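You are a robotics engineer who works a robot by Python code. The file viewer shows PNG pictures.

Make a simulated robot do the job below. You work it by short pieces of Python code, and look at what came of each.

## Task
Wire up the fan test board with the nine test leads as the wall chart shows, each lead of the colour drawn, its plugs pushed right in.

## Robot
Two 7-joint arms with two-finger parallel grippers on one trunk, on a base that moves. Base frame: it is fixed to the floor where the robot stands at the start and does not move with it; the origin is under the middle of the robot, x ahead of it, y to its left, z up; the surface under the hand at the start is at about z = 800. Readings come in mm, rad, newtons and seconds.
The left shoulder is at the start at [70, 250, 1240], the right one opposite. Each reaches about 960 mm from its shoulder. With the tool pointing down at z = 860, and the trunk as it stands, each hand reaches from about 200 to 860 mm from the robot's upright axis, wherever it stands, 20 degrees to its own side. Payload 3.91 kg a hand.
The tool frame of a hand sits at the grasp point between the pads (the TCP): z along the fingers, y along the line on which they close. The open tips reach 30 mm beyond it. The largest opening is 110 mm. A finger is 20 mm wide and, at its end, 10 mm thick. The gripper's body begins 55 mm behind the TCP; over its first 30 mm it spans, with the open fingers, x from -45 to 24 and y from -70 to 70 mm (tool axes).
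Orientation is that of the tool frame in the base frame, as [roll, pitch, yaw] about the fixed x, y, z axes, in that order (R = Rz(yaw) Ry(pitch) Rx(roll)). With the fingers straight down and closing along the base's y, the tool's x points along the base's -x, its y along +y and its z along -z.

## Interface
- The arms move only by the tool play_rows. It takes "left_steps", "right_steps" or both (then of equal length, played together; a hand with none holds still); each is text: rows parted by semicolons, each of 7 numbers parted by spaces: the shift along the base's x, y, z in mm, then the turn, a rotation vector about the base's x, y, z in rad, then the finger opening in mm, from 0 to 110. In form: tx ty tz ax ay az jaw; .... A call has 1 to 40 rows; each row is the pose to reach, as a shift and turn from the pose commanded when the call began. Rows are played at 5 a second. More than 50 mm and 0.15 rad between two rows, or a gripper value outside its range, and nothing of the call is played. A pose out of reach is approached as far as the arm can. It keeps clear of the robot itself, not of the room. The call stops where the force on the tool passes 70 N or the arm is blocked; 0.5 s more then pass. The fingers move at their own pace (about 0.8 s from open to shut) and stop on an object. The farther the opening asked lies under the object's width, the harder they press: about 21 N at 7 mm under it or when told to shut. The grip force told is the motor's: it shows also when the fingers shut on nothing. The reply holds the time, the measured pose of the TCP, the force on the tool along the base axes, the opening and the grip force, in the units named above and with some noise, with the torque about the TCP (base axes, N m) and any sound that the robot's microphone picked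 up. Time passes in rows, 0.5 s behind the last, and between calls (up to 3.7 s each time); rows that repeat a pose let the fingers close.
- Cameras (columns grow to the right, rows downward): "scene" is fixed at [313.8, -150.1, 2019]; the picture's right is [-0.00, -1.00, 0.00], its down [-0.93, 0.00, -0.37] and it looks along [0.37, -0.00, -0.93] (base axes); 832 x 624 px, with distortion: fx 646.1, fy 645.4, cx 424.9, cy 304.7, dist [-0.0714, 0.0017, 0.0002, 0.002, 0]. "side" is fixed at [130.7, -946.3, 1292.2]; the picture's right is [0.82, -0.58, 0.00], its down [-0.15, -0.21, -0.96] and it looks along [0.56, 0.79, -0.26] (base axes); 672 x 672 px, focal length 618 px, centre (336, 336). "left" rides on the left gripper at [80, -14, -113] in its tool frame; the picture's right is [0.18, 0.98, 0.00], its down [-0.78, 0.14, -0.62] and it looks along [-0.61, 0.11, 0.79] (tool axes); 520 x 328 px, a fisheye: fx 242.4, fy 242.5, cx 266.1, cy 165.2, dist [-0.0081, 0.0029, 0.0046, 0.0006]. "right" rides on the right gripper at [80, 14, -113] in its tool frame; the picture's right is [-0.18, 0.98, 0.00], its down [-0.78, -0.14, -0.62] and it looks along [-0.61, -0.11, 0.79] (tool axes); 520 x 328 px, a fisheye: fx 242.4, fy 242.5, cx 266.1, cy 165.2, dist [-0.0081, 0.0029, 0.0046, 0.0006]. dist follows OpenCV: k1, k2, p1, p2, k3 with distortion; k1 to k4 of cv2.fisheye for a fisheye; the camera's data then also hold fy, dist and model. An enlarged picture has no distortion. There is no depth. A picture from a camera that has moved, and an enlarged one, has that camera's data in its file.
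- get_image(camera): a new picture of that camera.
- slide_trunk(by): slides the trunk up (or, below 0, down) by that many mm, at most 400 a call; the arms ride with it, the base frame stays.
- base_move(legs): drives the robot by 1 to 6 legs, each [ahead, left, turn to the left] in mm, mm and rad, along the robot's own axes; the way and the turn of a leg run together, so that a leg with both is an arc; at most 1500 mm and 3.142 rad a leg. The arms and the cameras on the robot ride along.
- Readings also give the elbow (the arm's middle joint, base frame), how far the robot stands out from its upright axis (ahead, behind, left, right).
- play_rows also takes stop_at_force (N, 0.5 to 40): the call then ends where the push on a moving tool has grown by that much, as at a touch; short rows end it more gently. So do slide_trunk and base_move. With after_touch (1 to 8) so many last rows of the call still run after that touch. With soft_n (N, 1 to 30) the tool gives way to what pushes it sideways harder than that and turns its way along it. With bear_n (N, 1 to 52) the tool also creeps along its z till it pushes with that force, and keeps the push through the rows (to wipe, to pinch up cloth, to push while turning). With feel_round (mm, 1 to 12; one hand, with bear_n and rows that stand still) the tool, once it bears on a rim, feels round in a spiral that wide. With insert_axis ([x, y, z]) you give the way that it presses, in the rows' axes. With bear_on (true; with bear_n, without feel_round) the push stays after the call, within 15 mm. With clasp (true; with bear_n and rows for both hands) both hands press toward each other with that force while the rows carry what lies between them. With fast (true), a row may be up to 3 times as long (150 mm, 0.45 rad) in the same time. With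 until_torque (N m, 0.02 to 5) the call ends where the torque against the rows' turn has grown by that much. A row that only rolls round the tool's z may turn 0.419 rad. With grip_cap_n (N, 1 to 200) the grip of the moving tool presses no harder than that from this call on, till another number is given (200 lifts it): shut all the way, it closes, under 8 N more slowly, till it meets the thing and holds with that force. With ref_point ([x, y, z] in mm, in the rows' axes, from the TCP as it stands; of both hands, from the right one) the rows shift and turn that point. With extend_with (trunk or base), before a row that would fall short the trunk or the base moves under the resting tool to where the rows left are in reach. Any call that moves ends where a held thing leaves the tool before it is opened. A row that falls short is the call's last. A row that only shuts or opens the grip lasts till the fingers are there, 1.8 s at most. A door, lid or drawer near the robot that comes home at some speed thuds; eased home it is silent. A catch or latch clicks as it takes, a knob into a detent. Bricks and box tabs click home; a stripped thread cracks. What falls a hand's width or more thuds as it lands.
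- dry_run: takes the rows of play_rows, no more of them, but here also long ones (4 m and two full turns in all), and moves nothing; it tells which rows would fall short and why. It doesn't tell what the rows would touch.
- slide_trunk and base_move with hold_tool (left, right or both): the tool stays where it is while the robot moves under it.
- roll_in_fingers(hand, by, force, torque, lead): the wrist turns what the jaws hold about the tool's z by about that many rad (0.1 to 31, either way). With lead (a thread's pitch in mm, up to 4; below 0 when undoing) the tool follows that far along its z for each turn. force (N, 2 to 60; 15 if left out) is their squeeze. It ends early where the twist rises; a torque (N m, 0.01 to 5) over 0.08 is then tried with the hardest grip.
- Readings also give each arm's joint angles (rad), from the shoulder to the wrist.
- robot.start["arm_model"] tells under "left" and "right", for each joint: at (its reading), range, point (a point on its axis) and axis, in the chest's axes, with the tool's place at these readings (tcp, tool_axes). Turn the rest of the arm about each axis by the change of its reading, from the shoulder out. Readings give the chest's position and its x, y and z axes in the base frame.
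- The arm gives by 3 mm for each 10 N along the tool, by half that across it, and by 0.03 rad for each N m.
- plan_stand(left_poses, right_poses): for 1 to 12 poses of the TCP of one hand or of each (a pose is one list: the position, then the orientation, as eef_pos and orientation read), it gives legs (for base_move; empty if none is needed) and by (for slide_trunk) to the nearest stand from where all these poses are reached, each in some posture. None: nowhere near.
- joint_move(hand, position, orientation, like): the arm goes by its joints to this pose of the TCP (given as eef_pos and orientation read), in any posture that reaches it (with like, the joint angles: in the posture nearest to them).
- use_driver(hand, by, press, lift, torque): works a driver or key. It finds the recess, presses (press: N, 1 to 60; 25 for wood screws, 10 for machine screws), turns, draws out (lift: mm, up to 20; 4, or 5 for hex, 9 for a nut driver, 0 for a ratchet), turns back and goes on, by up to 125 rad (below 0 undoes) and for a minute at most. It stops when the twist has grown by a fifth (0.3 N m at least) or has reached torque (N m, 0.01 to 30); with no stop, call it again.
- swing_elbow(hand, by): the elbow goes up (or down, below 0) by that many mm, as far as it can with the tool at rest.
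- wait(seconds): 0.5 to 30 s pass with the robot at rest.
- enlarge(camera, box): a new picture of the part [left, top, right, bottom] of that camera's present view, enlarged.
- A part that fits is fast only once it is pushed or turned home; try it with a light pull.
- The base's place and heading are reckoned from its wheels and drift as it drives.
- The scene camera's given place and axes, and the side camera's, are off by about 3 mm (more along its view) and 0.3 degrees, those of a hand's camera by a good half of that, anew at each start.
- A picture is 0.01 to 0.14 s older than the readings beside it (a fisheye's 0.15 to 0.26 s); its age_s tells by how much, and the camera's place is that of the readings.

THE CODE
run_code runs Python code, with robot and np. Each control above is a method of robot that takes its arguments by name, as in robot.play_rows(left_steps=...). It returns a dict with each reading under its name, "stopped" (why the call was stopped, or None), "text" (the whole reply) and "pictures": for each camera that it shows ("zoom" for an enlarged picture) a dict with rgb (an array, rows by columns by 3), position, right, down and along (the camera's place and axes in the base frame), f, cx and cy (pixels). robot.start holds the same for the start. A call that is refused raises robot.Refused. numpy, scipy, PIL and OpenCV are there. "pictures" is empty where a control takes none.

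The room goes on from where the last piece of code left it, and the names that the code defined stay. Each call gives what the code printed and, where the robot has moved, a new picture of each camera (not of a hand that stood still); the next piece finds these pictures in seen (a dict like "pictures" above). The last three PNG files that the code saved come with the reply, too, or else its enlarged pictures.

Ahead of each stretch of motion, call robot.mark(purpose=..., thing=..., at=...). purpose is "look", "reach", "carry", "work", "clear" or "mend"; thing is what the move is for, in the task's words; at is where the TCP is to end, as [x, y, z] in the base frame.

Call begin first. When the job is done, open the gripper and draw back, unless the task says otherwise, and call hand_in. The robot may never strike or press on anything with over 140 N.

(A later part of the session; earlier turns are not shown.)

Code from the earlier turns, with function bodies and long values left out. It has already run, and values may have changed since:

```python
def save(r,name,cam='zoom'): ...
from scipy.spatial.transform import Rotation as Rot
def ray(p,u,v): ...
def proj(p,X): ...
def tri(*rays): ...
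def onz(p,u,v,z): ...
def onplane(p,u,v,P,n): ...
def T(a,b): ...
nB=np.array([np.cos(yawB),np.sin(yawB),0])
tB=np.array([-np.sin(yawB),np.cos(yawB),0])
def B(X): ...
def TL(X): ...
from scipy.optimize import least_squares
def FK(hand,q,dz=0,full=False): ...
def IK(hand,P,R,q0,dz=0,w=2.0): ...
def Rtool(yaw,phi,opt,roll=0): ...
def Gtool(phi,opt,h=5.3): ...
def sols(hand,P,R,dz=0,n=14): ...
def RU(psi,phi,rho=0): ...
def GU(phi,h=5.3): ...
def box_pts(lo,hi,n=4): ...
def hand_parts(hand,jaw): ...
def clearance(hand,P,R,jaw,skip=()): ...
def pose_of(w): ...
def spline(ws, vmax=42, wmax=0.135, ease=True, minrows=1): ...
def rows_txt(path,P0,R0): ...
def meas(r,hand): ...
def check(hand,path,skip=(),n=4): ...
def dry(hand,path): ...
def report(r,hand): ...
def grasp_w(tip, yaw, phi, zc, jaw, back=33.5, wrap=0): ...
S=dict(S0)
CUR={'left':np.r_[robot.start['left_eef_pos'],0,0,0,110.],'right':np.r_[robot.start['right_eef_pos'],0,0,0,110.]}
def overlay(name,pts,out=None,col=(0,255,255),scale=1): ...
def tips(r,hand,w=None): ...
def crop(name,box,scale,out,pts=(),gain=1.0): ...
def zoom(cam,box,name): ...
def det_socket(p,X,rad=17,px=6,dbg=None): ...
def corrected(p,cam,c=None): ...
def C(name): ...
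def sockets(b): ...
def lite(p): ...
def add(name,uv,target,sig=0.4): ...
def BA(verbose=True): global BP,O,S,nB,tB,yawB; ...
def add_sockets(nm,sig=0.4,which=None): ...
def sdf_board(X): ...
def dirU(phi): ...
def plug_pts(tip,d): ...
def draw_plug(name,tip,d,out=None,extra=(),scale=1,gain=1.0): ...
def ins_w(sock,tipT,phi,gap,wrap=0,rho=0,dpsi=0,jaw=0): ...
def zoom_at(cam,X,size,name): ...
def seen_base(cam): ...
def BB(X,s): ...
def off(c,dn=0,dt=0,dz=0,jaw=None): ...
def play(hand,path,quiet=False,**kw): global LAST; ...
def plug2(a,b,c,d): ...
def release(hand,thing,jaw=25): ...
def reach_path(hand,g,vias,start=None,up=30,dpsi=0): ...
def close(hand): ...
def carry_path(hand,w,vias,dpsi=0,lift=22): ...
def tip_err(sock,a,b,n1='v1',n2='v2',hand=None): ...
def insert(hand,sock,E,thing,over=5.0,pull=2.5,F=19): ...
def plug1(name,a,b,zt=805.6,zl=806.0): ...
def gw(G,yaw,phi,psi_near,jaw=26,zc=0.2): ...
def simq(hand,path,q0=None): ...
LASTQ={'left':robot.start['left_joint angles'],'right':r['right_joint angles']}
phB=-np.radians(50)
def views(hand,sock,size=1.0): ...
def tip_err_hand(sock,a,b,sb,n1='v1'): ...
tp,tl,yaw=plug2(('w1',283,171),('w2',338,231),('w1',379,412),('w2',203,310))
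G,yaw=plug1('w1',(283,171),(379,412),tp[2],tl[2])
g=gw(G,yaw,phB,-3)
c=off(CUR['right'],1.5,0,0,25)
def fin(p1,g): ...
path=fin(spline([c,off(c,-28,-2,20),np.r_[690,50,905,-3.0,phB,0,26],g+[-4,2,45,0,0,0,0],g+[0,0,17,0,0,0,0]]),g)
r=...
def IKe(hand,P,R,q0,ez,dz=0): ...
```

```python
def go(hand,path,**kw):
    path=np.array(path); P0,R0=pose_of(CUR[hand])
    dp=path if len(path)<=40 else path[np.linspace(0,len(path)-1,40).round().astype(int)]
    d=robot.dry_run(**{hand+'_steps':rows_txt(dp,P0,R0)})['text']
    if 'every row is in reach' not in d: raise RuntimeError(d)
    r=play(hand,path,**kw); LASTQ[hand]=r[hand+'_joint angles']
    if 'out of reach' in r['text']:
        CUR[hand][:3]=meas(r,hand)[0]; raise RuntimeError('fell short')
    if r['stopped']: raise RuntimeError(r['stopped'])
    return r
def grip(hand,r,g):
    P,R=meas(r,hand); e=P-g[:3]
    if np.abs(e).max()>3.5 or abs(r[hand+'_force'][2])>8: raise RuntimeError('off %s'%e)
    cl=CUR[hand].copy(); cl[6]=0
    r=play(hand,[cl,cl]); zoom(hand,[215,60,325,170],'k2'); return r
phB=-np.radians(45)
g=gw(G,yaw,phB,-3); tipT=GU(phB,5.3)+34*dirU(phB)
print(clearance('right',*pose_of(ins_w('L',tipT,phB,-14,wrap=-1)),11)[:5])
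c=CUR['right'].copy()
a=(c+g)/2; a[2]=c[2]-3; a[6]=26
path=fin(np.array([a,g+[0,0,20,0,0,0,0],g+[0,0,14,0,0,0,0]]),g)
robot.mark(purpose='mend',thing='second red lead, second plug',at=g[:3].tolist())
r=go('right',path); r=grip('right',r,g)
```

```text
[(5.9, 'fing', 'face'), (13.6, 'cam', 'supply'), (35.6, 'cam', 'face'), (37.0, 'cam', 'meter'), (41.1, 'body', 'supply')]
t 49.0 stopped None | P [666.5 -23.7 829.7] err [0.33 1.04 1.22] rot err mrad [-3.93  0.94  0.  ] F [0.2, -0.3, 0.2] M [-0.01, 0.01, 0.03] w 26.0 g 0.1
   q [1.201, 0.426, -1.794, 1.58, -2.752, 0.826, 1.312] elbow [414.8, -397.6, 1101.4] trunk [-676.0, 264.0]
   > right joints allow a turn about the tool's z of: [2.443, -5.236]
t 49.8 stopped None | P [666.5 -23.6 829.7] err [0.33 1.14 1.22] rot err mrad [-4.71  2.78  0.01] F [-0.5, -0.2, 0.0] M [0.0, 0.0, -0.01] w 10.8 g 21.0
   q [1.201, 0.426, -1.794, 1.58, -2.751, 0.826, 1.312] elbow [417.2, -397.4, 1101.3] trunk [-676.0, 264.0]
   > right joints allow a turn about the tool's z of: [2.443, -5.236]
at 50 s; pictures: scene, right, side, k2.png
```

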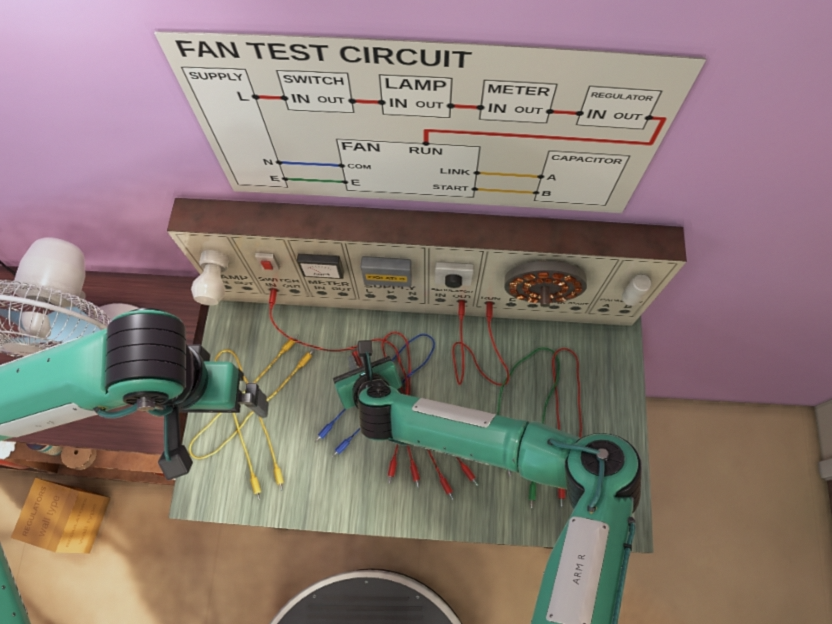

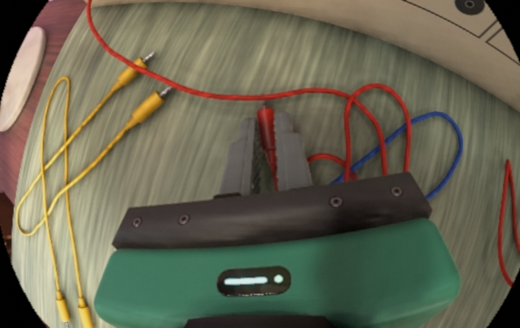

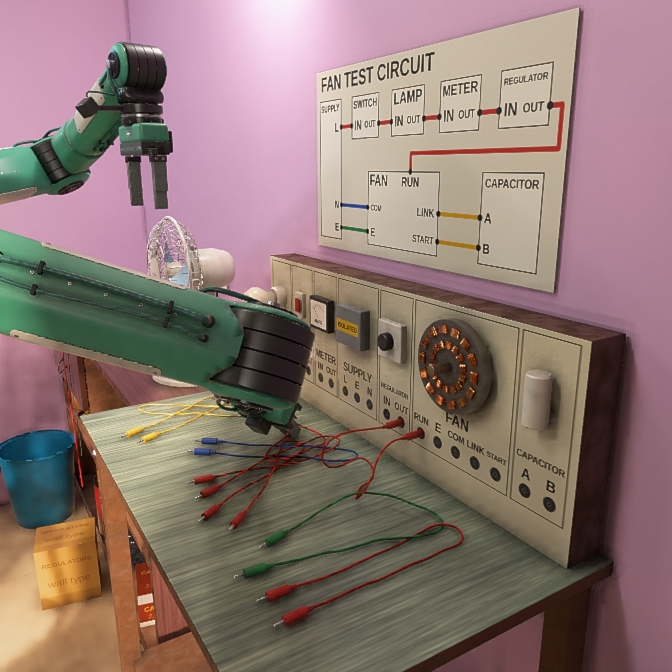

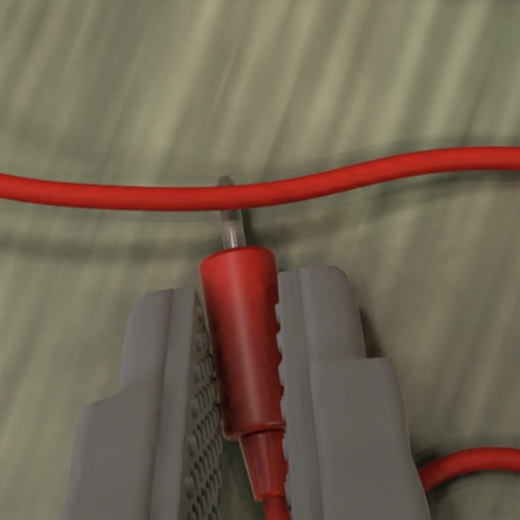

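```python
P,R=meas(r,'right'); X=onz(C('k2'),225,176,805.6); X2=onz(C('k2'),276,499,806); print(R.T@(X-P),R.T@(X2-P),tipT)
dyaw=np.arctan2(*(X-X2)[1::-1])-(CUR['right'][3]+np.pi); print('yaw in hand',np.degrees(dyaw))
tipT=R.T@(X-P)
w=ins_w('L',tipT,phB,7,wrap=-1,dpsi=-dyaw*0.8); c=CUR['right']; d=np.array([np.cos(yaw),np.sin(yaw)])
path=spline([c,c+np.r_[-11*d,7,0,0,0,0],c+np.r_[-9*d,42,-0.12,0,0,0],off(w,-26,3,1)+[0,0,0,0.06,0,0,0],w],vmax=30); check('right',path); print(len(path))
robot.mark(purpose='carry',thing='red lead plug to SUPPLY L',at=ins_w('L',tipT,phB,-14,wrap=-1)[:3].tolist())
r=go('right',path); views('right','L')
```

```text
[17.57 -1.44 51.34] [-19.77   0.04  13.78] [17.79  0.   50.29]
yaw in hand 1.6070629754749601
clear: [(4.1, 'fing', 'table', 0), (27.2, 'fing', 'face', 6), (35.3, 'cam', 'supply', 6), (47.2, 'box', 'table', 0)]
7
t 51.6 stopped None | P [735.3 -41.6 898. ] err [ 1.64  0.03 -0.19] rot err mrad [ 3.82  6.08 -1.3 ] F [-0.1, 0.6, 0.3] M [0.0, -0.01, -0.01] w 10.8 g 20.6
   q [1.255, 0.311, -1.655, 1.435, -2.655, 1.194, 1.504] elbow [434.6, -351.7, 1121.7] trunk [-676.0, 264.0]
   > right joints allow a turn about the tool's z of: [1.745, -5.061]
at 52 s; pictures: scene, right, side, v1.png, v2.png, v3.png
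```

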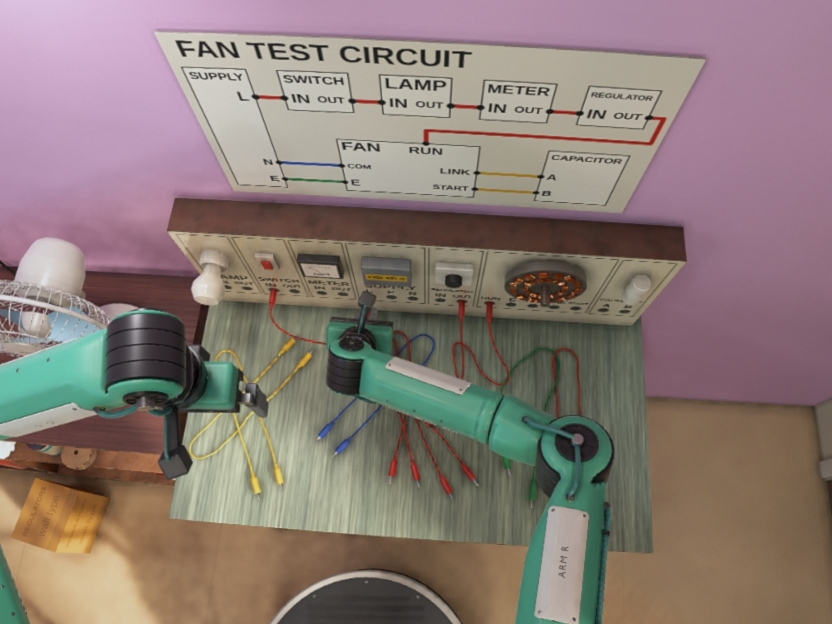

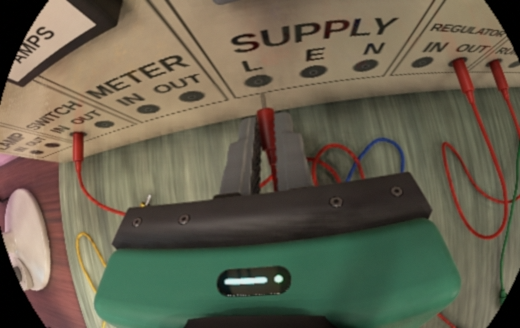

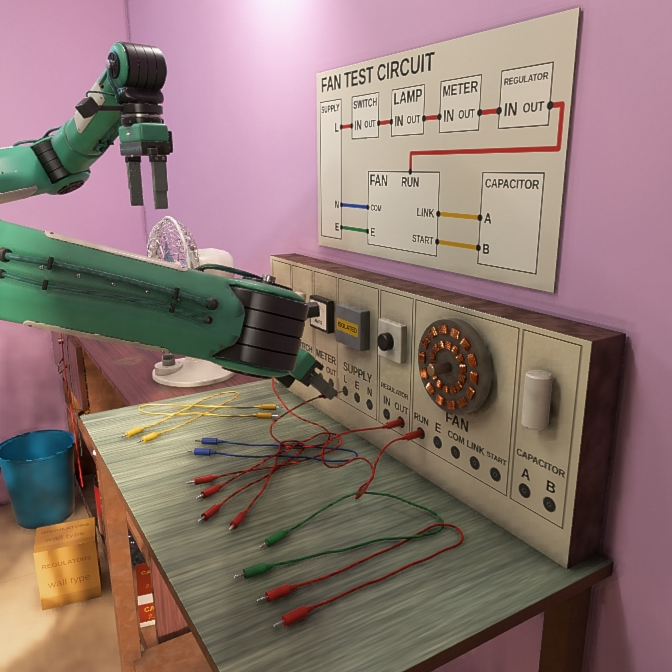

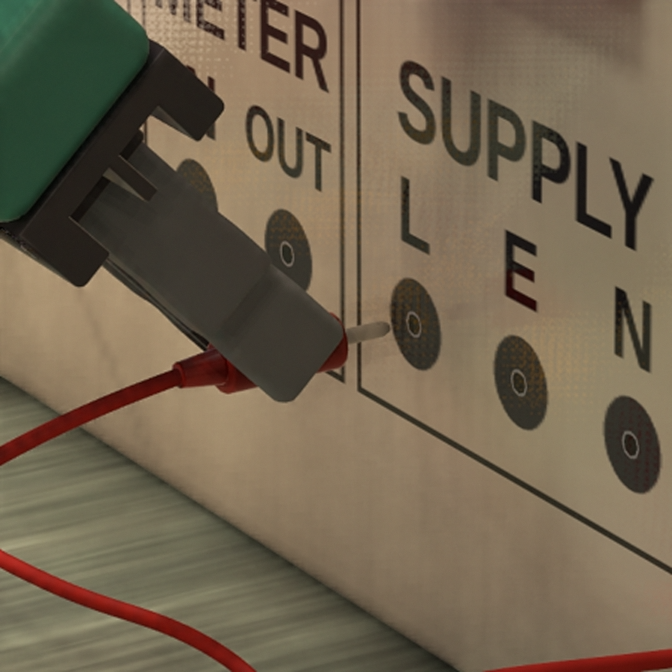

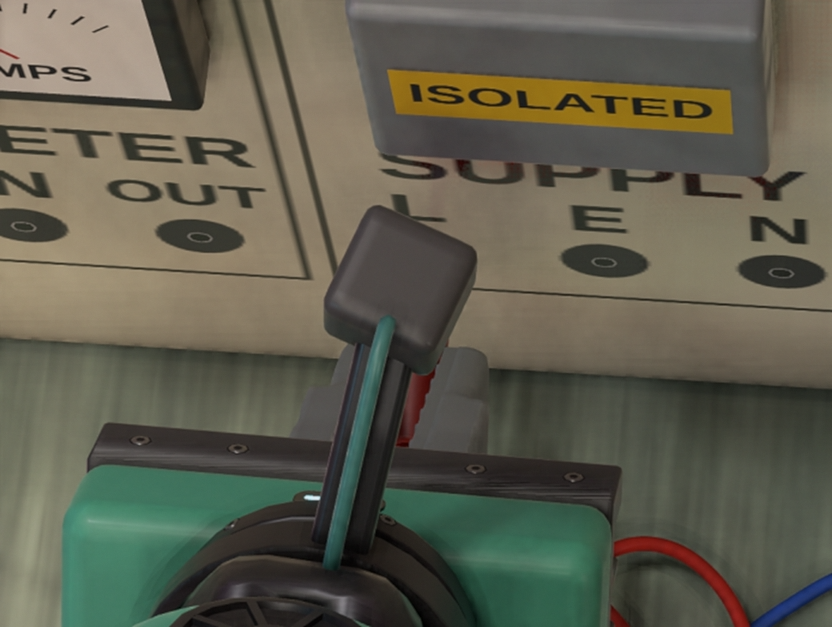

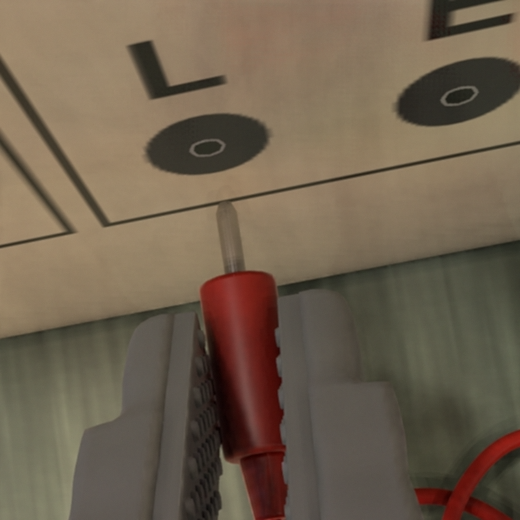

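```python
E=tip_err_hand('L',(390,328),(225,201),(207.5,147))
if np.abs(E[1:]).max()<3: r=insert('right','L',E,'push red plug into SUPPLY L'); LASTQ['right']=r['right_joint angles']
zoom('side',[170,420,490,660],'w')
```

```text
by hand cam [-8.84 -1.97  1.  ] res 1.19 du [13.6 11.5]
t 54.8 stopped None | P [755.7 -40.9 897.9] err [1.62 0.1  0.71] rot err mrad [5.13 4.97 5.11] F [2.0, -1.2, -1.0] M [-0.03, -0.02, 0.07] w 10.7 g 20.9
   q [1.255, 0.284, -1.642, 1.353, -2.639, 1.15, 1.463] elbow [437.8, -342.1, 1120.9] trunk [-676.0, 264.0]
   > right joints allow a turn about the tool's z of: [1.745, -5.061]
   > heard: snap
advance 21.94761984533586 home 22.83699628991813
at 55 s; pictures: scene, right, side, v1.png, v2.png, w.png
```

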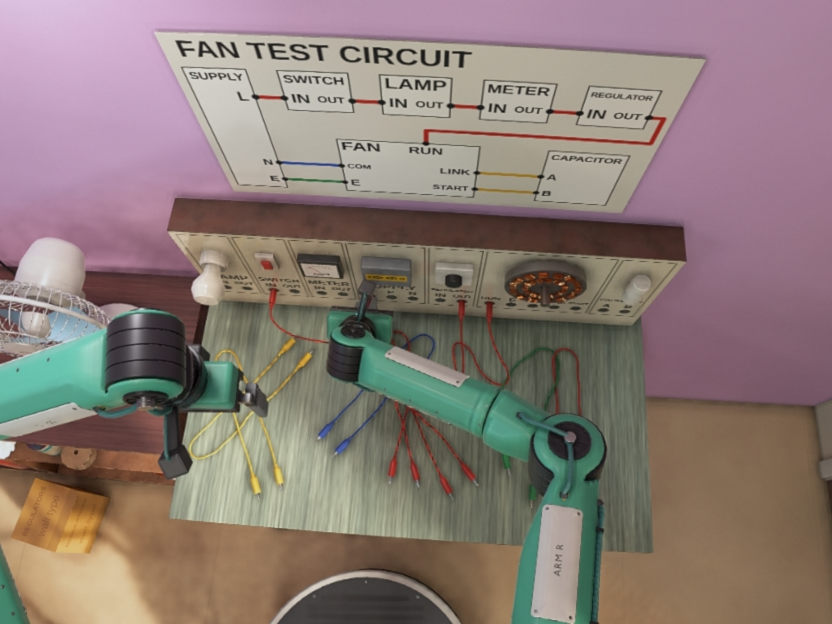

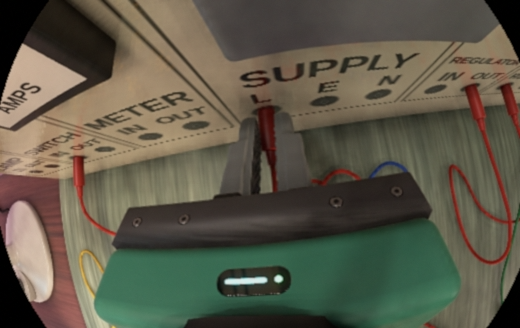

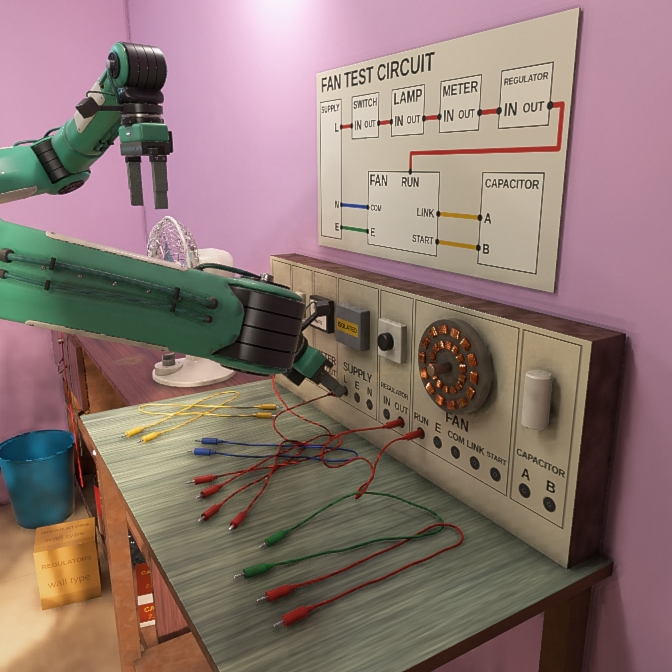

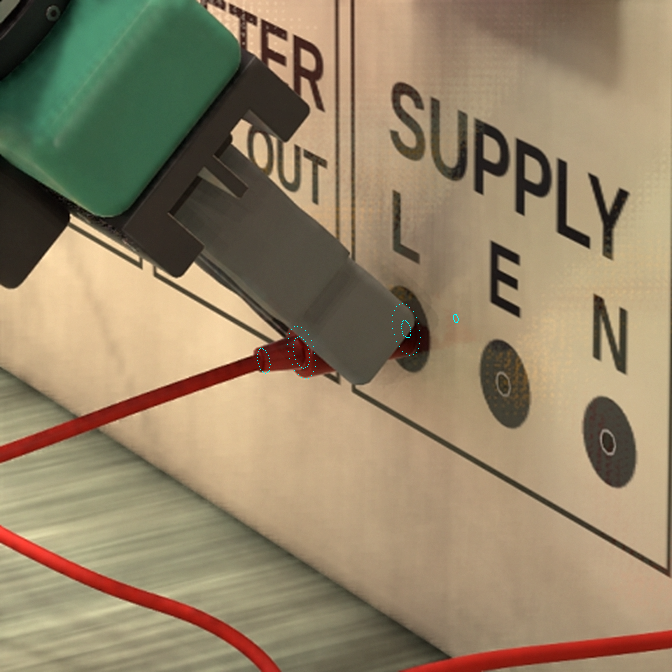

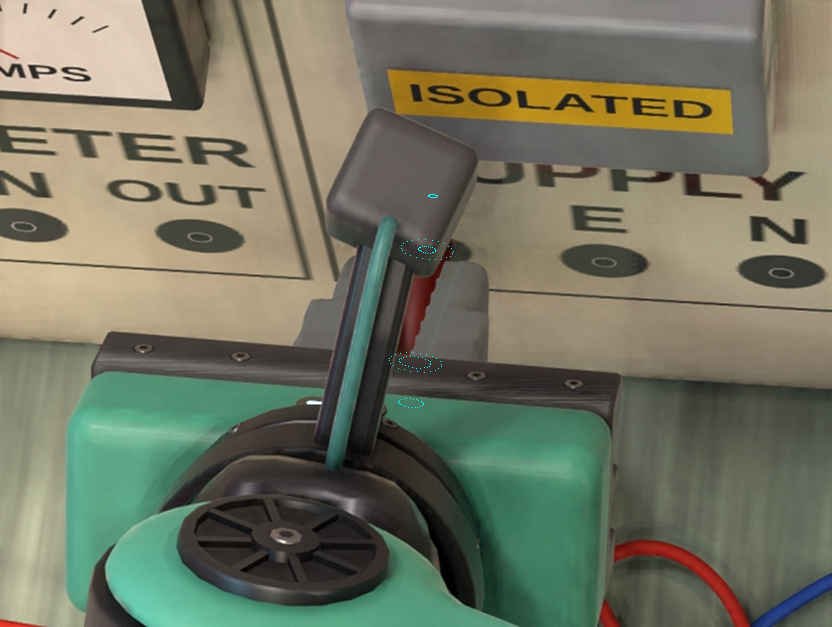

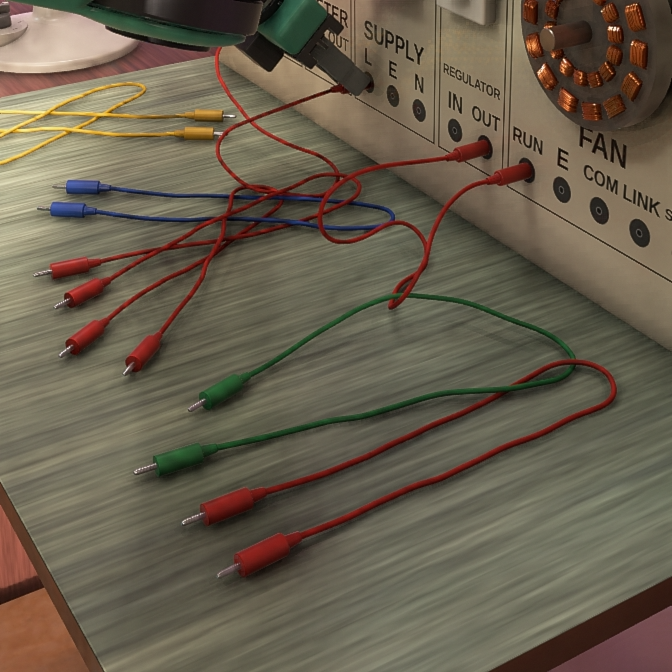

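```python
zoom('side',[225,520,335,630],'w2')
```

```text
at 55 s; pictures: w2.png
```

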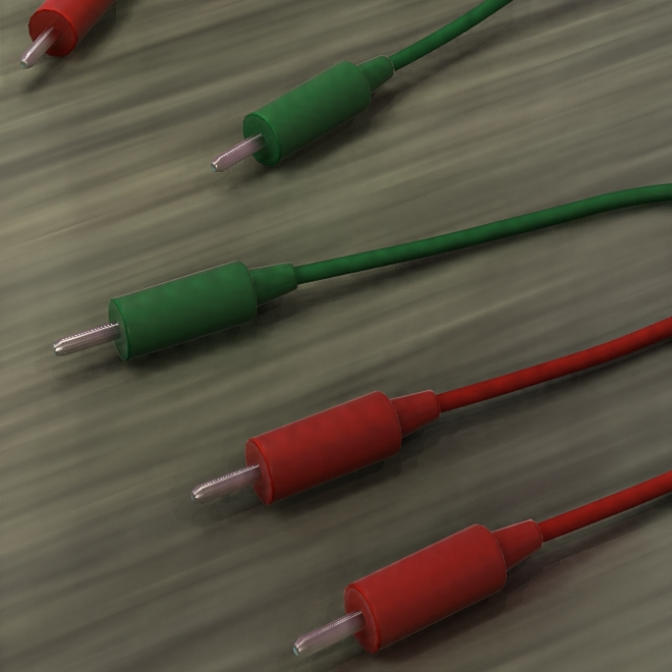

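```python
G,yaw=plug1('w2',(55,349),(296,275),805.4,805.8); plug1('w2',(193,496),(438,403),805.4,805.8)
phA=np.radians(45)
g=gw(G,yaw,phA,-3.1); print(g)
c=off(CUR['right'],1.5,0,0,25)
path=fin(spline([c,off(c,-30,0,24),np.r_[590,-190,935,(c[3]+g[3])/2,0.0,0,26],g+[12,14,55,0,-0.1,0,0],g+[0,0,17,0,0,0,0]]),g); print(len(path)); check('right',path[1:],n=4)
tipT=GU(phA,5.0)+33.5*dirU(phA)+[0,-0.7,0]
w=ins_w('FE',tipT,phA,7)
p2=spline([g,g+[3,0,24,0.04,0,0,0],np.r_[560,-352,915,-1.7,phA-0.25,0,0],off(w,-24,0,4)+[0,0,0,-0.08,0,0,0],w]); check('right',p2)
print(simq('right',np.vstack([path,p2]))[::4])
dry('right',np.vstack([path,p2]))
```

```text
tip [ 403.61 -341.04  805.4 ] tail [ 454.71 -348.92  805.8 ] len 51.7 yaw 171.2 G [ 436.57 -346.12  805.66]
tip [ 405.41 -395.9   805.4 ] tail [ 457.25 -400.5   805.8 ] len 52.0 yaw 174.9 G [ 438.8  -398.86  805.66]
[ 450.55 -348.28  828.48   -3.29    0.79    0.     26.  ]
19
clear: [(0.2, 'fing', 'table', 17), (19.3, 'fing', 'plug L', 0), (29.9, 'cam', 'table', 17), (37.4, 'fing', 'face', 0)]
clear: [(14.6, 'fing', 'table', 0), (24.4, 'fing', 'plug RUN', 26), (26.4, 'fing', 'face', 26), (35.0, 'box', 'shaft', 26)]
[[ 1.27  0.29 -1.64  1.38 -2.63  1.17  1.46  0.01]
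 [ 1.3   0.51 -1.56  1.68 -2.24  1.36  1.34  0.05]
 [ 1.28  0.73 -1.48  1.71 -1.73  1.54  1.1   0.04]
 [ 1.18  0.93 -1.49  1.66 -1.38  1.73  0.88  0.03]
 [ 1.07  0.91 -1.55  1.49 -1.33  1.77  0.73  0.01]
 [ 1.12  0.91 -1.55  1.52 -1.35  1.84  0.69  0.02]
 [ 1.24  0.84 -1.61  1.6  -1.59  1.94  0.33  0.03]
 [ 1.32  0.82 -1.67  1.68 -1.83  1.89 -0.1   0.03]
 [ 1.39  0.83 -1.75  1.74 -2.03  1.75 -0.55  0.03]
 [ 1.44  0.82 -1.85  1.79 -2.26  1.57 -0.94  0.03]
 [ 1.47  0.83 -1.95  1.82 -2.51  1.29 -1.26  0.04]
 [ 1.49  0.83 -2.01  1.68 -2.61  0.83 -1.59  0.07]]
dry: right hand would fall short: row 40 (row 40: joint 5, 7 at its end (1 is at the shoulder); short by 2.0 mm and 0.559 rad; another posture of the arm reaches the last pose; with extend_with the robot looks for a place from which the rows are in reach)
at 55 s; pictures: scene, side
```

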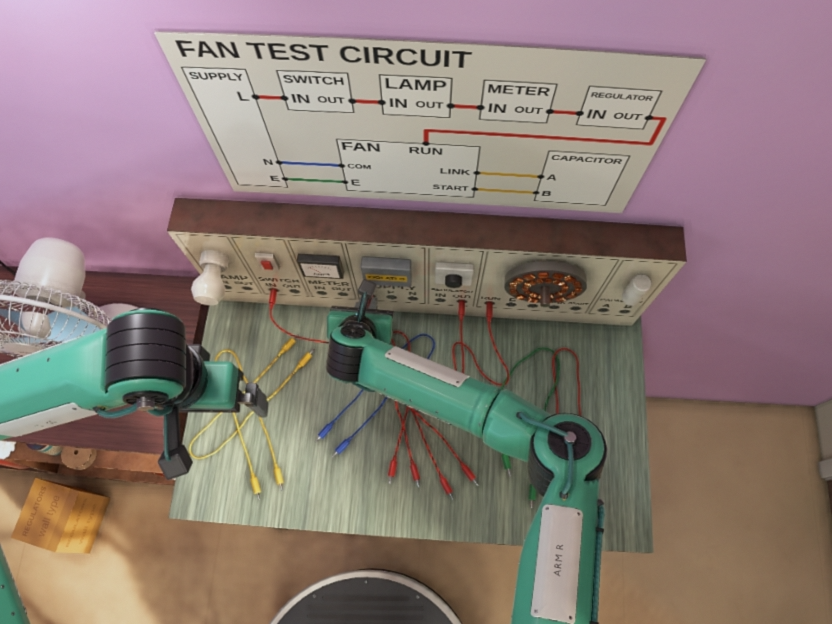

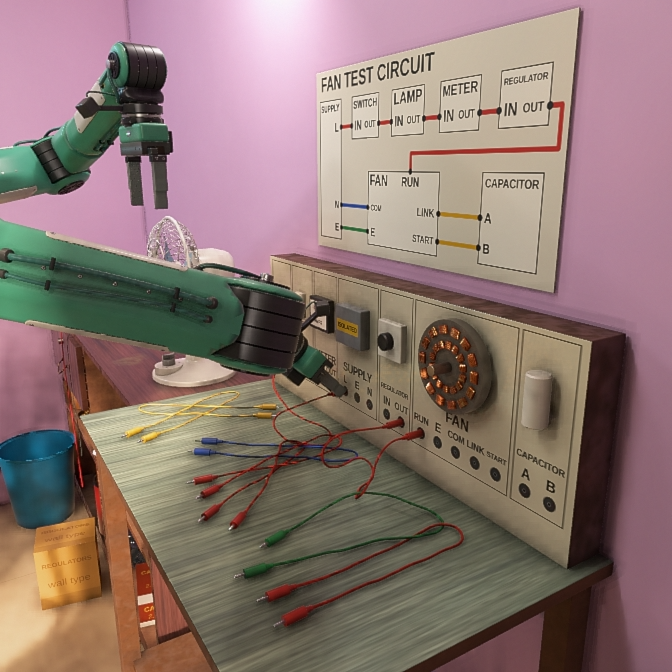

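```python
def rows_txt(path,P0,R0):
    out=[]; prev=np.zeros(3)
    for w in path:
        P,R=pose_of(w); rv=Rot.from_matrix(R@R0.T).as_rotvec(); a=np.linalg.norm(rv)
        if a>1e-6:
            alt=rv*(1-2*np.pi/a)
            if np.linalg.norm(alt-prev)<np.linalg.norm(rv-prev): rv=alt
        prev=rv
        out.append(' '.join('%.2f'%x for x in P-P0)+' '+' '.join('%.4f'%x for x in rv)+' %.1f'%np.clip(w[6],0,110))
    return '; '.join(out)
d=dry('right',np.vstack([path,p2]))
if 'every row' in d['text']:
    release('right','red lead plug in SUPPLY L')
    robot.mark(purpose='reach',thing='green lead, first plug',at=g[:3].tolist())
    r=go('right',path); r=grip('right',r,g)
```

```text
dry: every row is in reach
t 60.1 stopped None | P [ 449.5 -346.2  827.7] err [-1.05  2.08 -0.78] rot err mrad [ 0.45  5.6  -3.56] F [0.4, 0.8, -0.4] M [0.01, 0.04, 0.04] w 24.8 g 0.1
   q [1.072, 0.911, -1.569, 1.492, -1.321, 1.742, 0.73] elbow [299.6, -555.9, 1116.6] trunk [-676.0, 264.0]
   > right joints allow a turn about the tool's z of: [2.269, -3.665]
t 60.9 stopped None | P [ 449.5 -346.7  827.6] err [-1.05  1.58 -0.88] rot err mrad [ 1.97  5.36 -5.11] F [-0.7, 0.6, -0.1] M [0.02, 0.02, -0.03] w 11.4 g 20.9
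   q [1.07, 0.911, -1.569, 1.491, -1.319, 1.742, 0.728] elbow [299.6, -555.9, 1116.6] trunk [-676.0, 264.0]
   > right joints allow a turn about the tool's z of: [2.269, -3.665]
at 61 s; pictures: scene, right, side, k2.png
```

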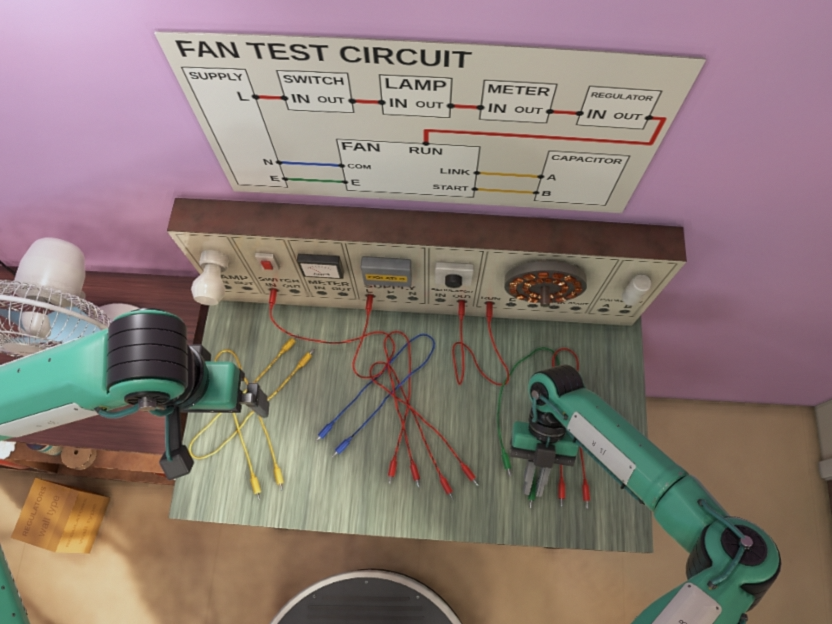

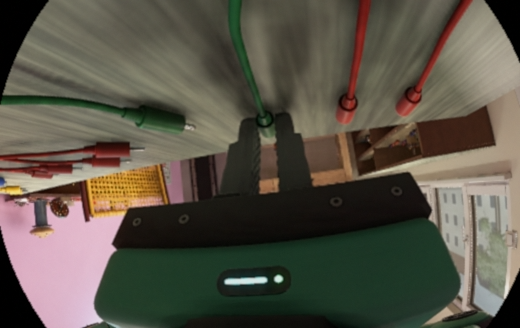

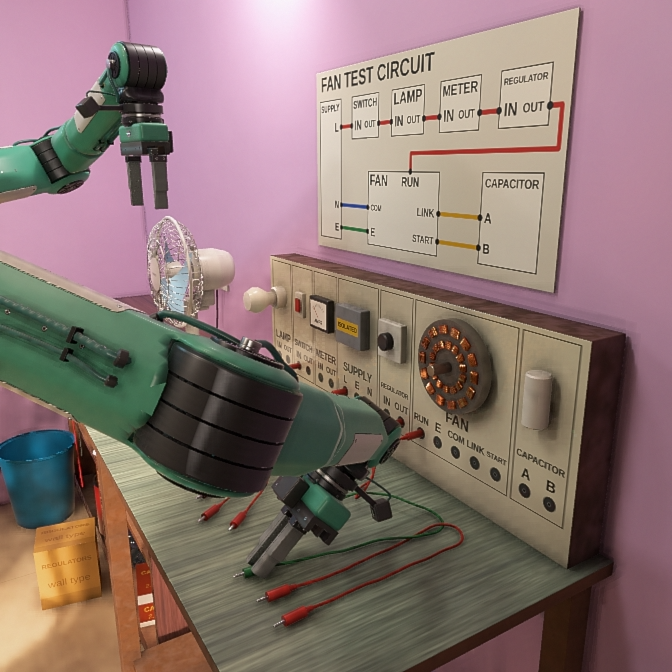

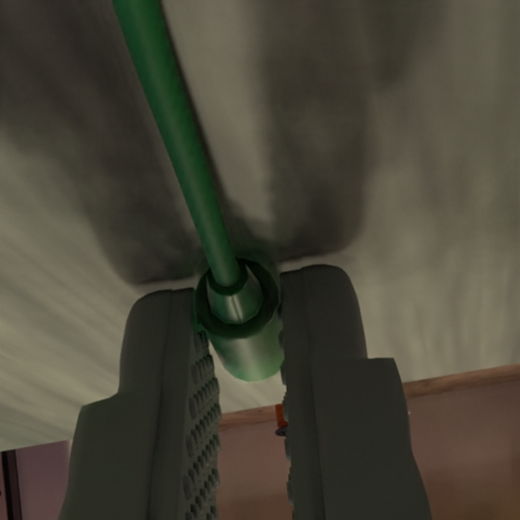

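```python
def views(hand,sock,size=1.0):
    for i in range(5): robot.get_image(camera=hand)
    X=S[sock]-18*nB
    zoom_at('side',X,75*size,'v1'); zoom_at('scene',X,100*size,'v2'); zoom(hand,[215,55,325,165],'v3')
tipT=GU(phA,5.8)+33.5*dirU(phA)+[0,-0.7,0]
w=ins_w('FE',tipT,phA,7); c=CUR['right']
path=spline([c,c+[3,0,24,0.04,0,0,0],np.r_[560,-352,915,-1.7,phA-0.25,0,0],off(w,-24,0,4)+[0,0,0,-0.08,0,0,0],w]); print(len(path))
robot.mark(purpose='carry',thing='green lead plug to FAN E',at=ins_w('FE',tipT,phA,-14)[:3].tolist())
r=go('right',path); views('right','FE')
```

```text
27
t 66.7 stopped None | P [ 717.7 -308.4  896.9] err [0.65 1.1  0.11] rot err mrad [ -2.5  -10.46   2.59] F [-0.7, -0.9, 0.0] M [0.01, 0.02, 0.04] w 11.4 g 20.7
   q [1.6, 0.792, -2.166, 1.66, -2.625, 0.747, -1.51] elbow [366.4, -522.8, 1234.5] trunk [-676.0, 264.0]
   > right joints allow a turn about the tool's z of: [5.585, -1.745]
at 67 s; pictures: scene, right, side, v1.png, v2.png, v3.png
```

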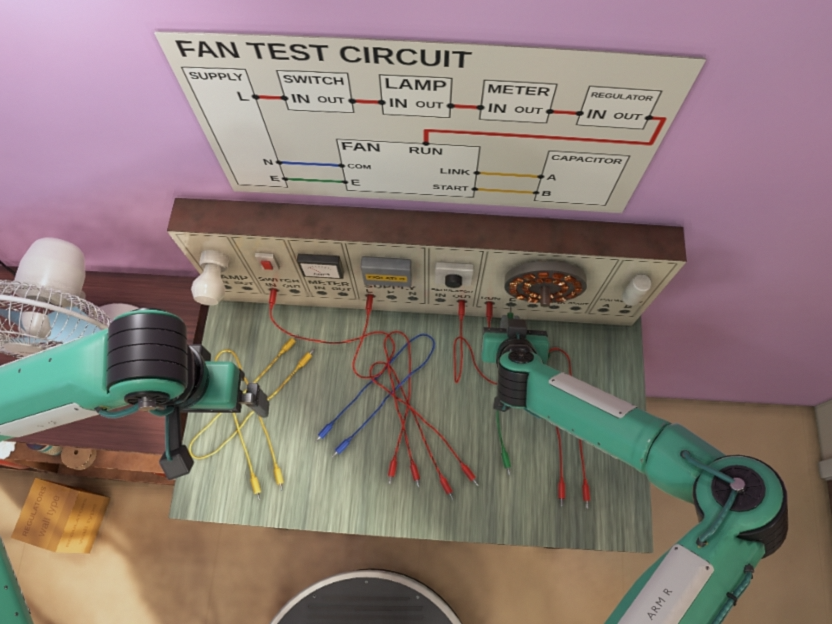

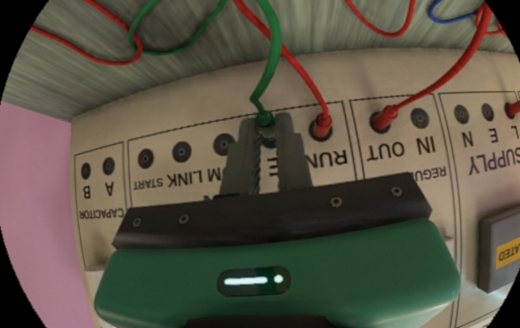

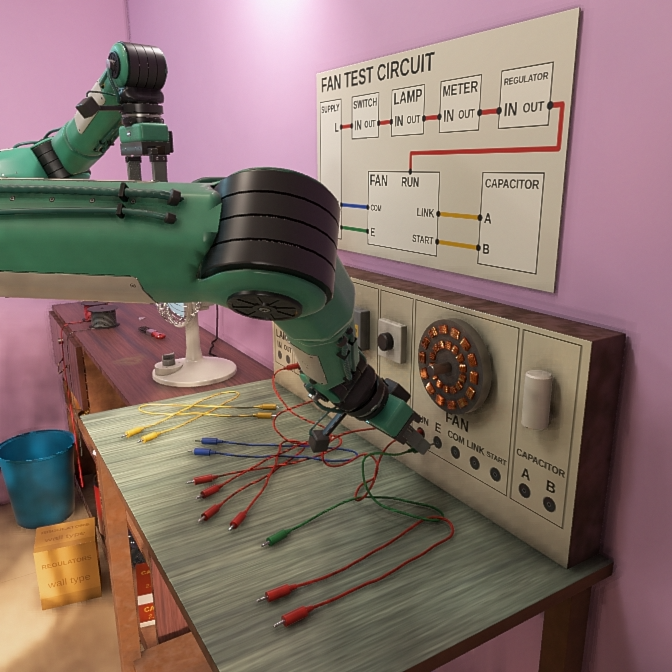

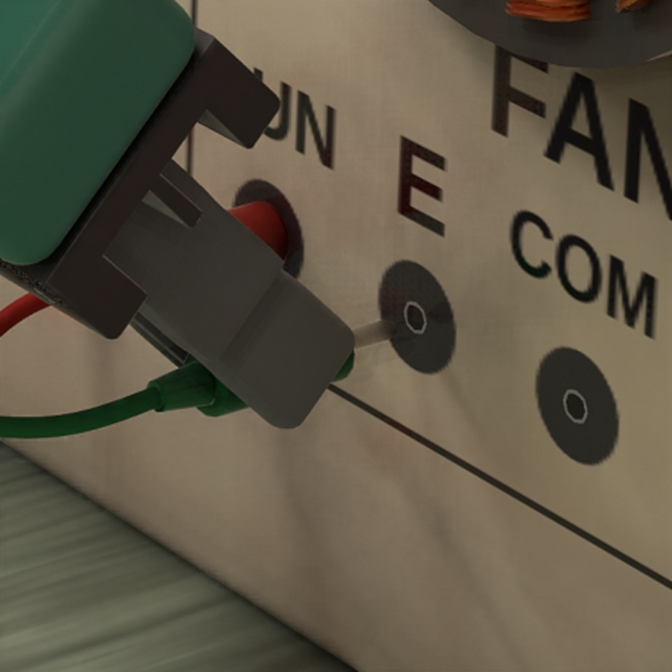

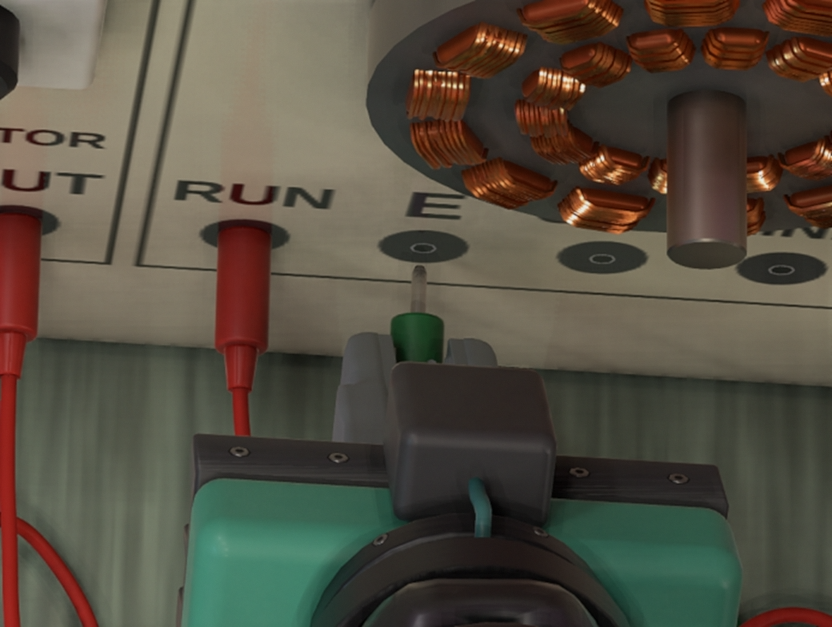

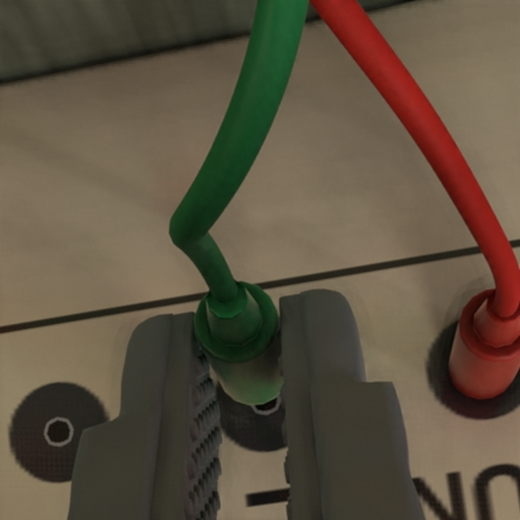

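```python
def pitch_of(sock,E,uv):
    X=S[sock]+E[0]*nB+E[1]*tB+[0,0,E[2]]; T_=onplane(C('v1'),*uv,X,tB); d=X-T_; print('len',np.linalg.norm(d).round(1),'pitch deg',np.degrees(np.arctan2(d[2],d@nB)).round(1))
E=tip_err('FE',(394,327),(419,266),hand='right'); pitch_of('FE',E,(153,396))
if np.abs(E[1:]).max()<3: r=insert('right','FE',E,'push green plug into FAN E'); LASTQ['right']=r['right_joint angles']
zoom('side',[225,470,475,660],'w')
```

```text
tip vs socket (n,t,z) [-4.54  0.69 -1.09] res 0.09
 tip in commanded tool [-18.76  -0.01  52.1 ] assumed [-17.79  -0.7   49.59]
len 52.9 pitch deg -0.6
t 69.7 stopped None | P [ 736.4 -310.7  898.3] err [3.39 0.55 0.42] rot err mrad [-2.38 -8.47  0.59] F [6.1, -1.6, 0.6] M [-0.04, -0.12, -0.07] w 11.4 g 21.1
   q [1.6, 0.766, -2.162, 1.6, -2.585, 0.717, -1.541] elbow [369.7, -515.7, 1232.3] trunk [-671.0, 269.0]
   > right joints allow a turn about the tool's z of: [5.585, -1.745]
   > heard: snap
advance 19.38827022515019 home 18.53894000274309
at 70 s; pictures: scene, right, side, v1.png, v2.png, w.png
```

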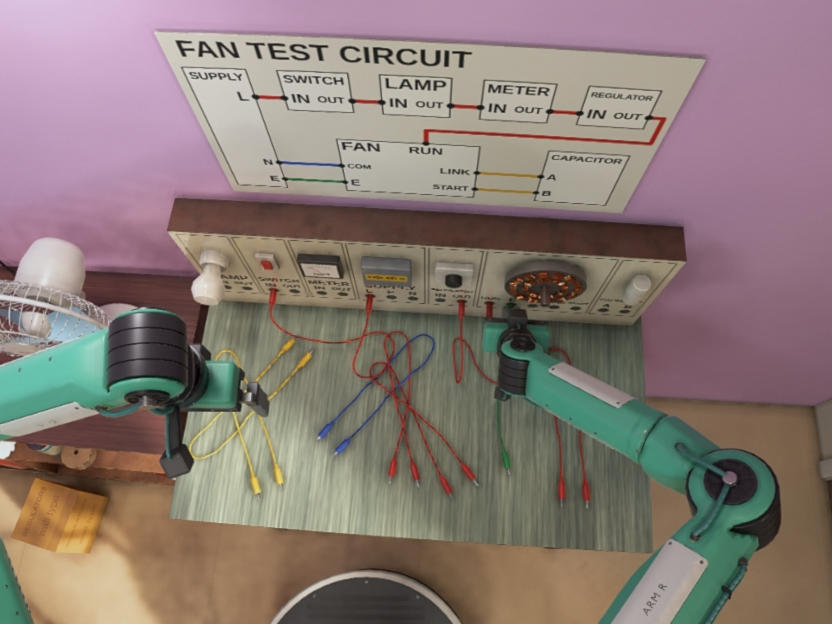

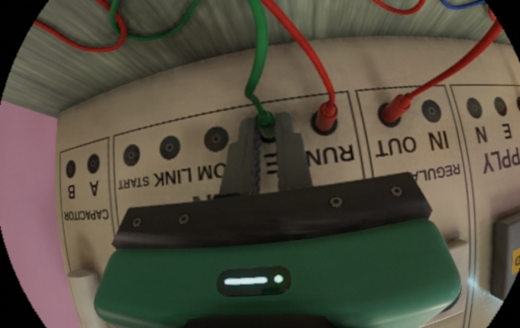

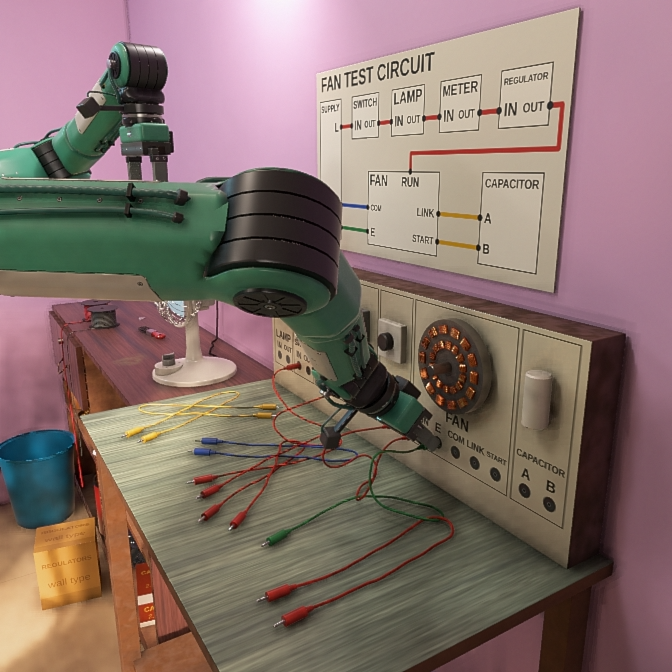

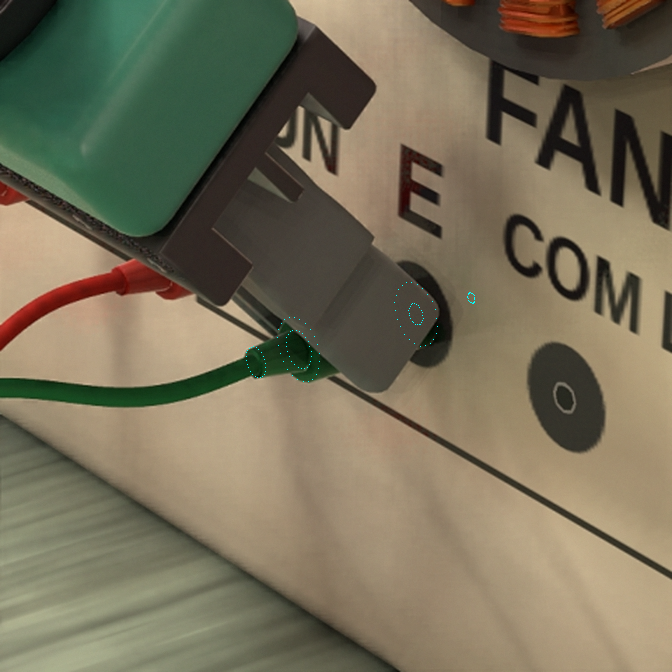

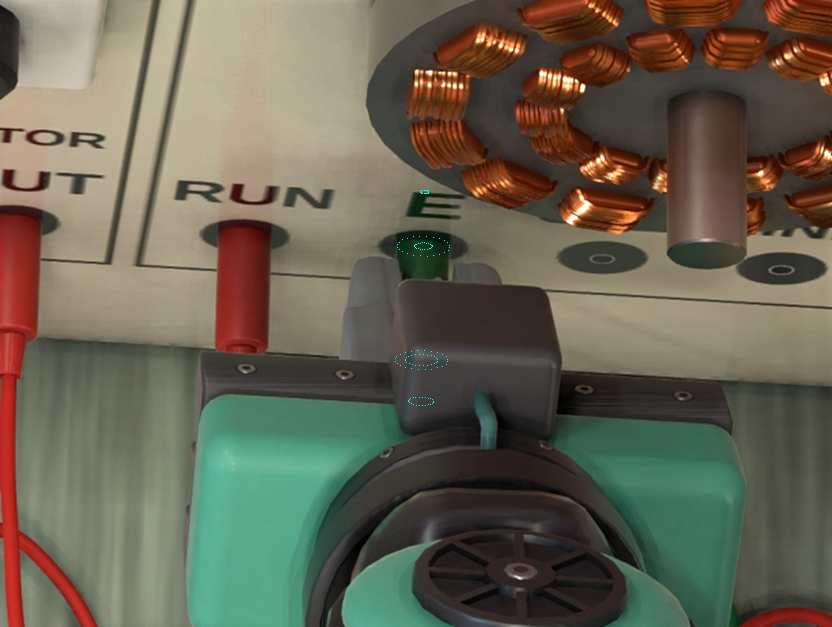

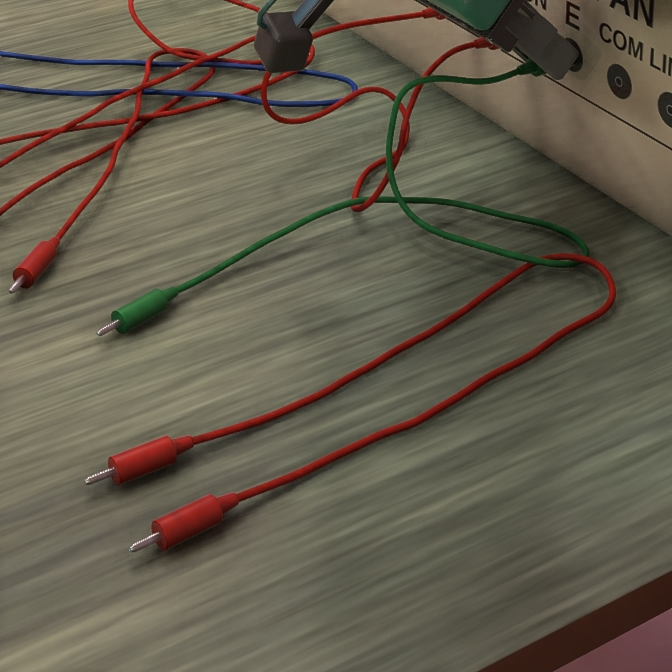

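```python
zoom('side',[245,560,335,650],'w2')
draw_plug('w2',np.array([405.41,-395.9,805.4]),np.array([405.41-457.25,-395.9+400.5,-0.4]))
```

```text
at 70 s; pictures: w2.png
```

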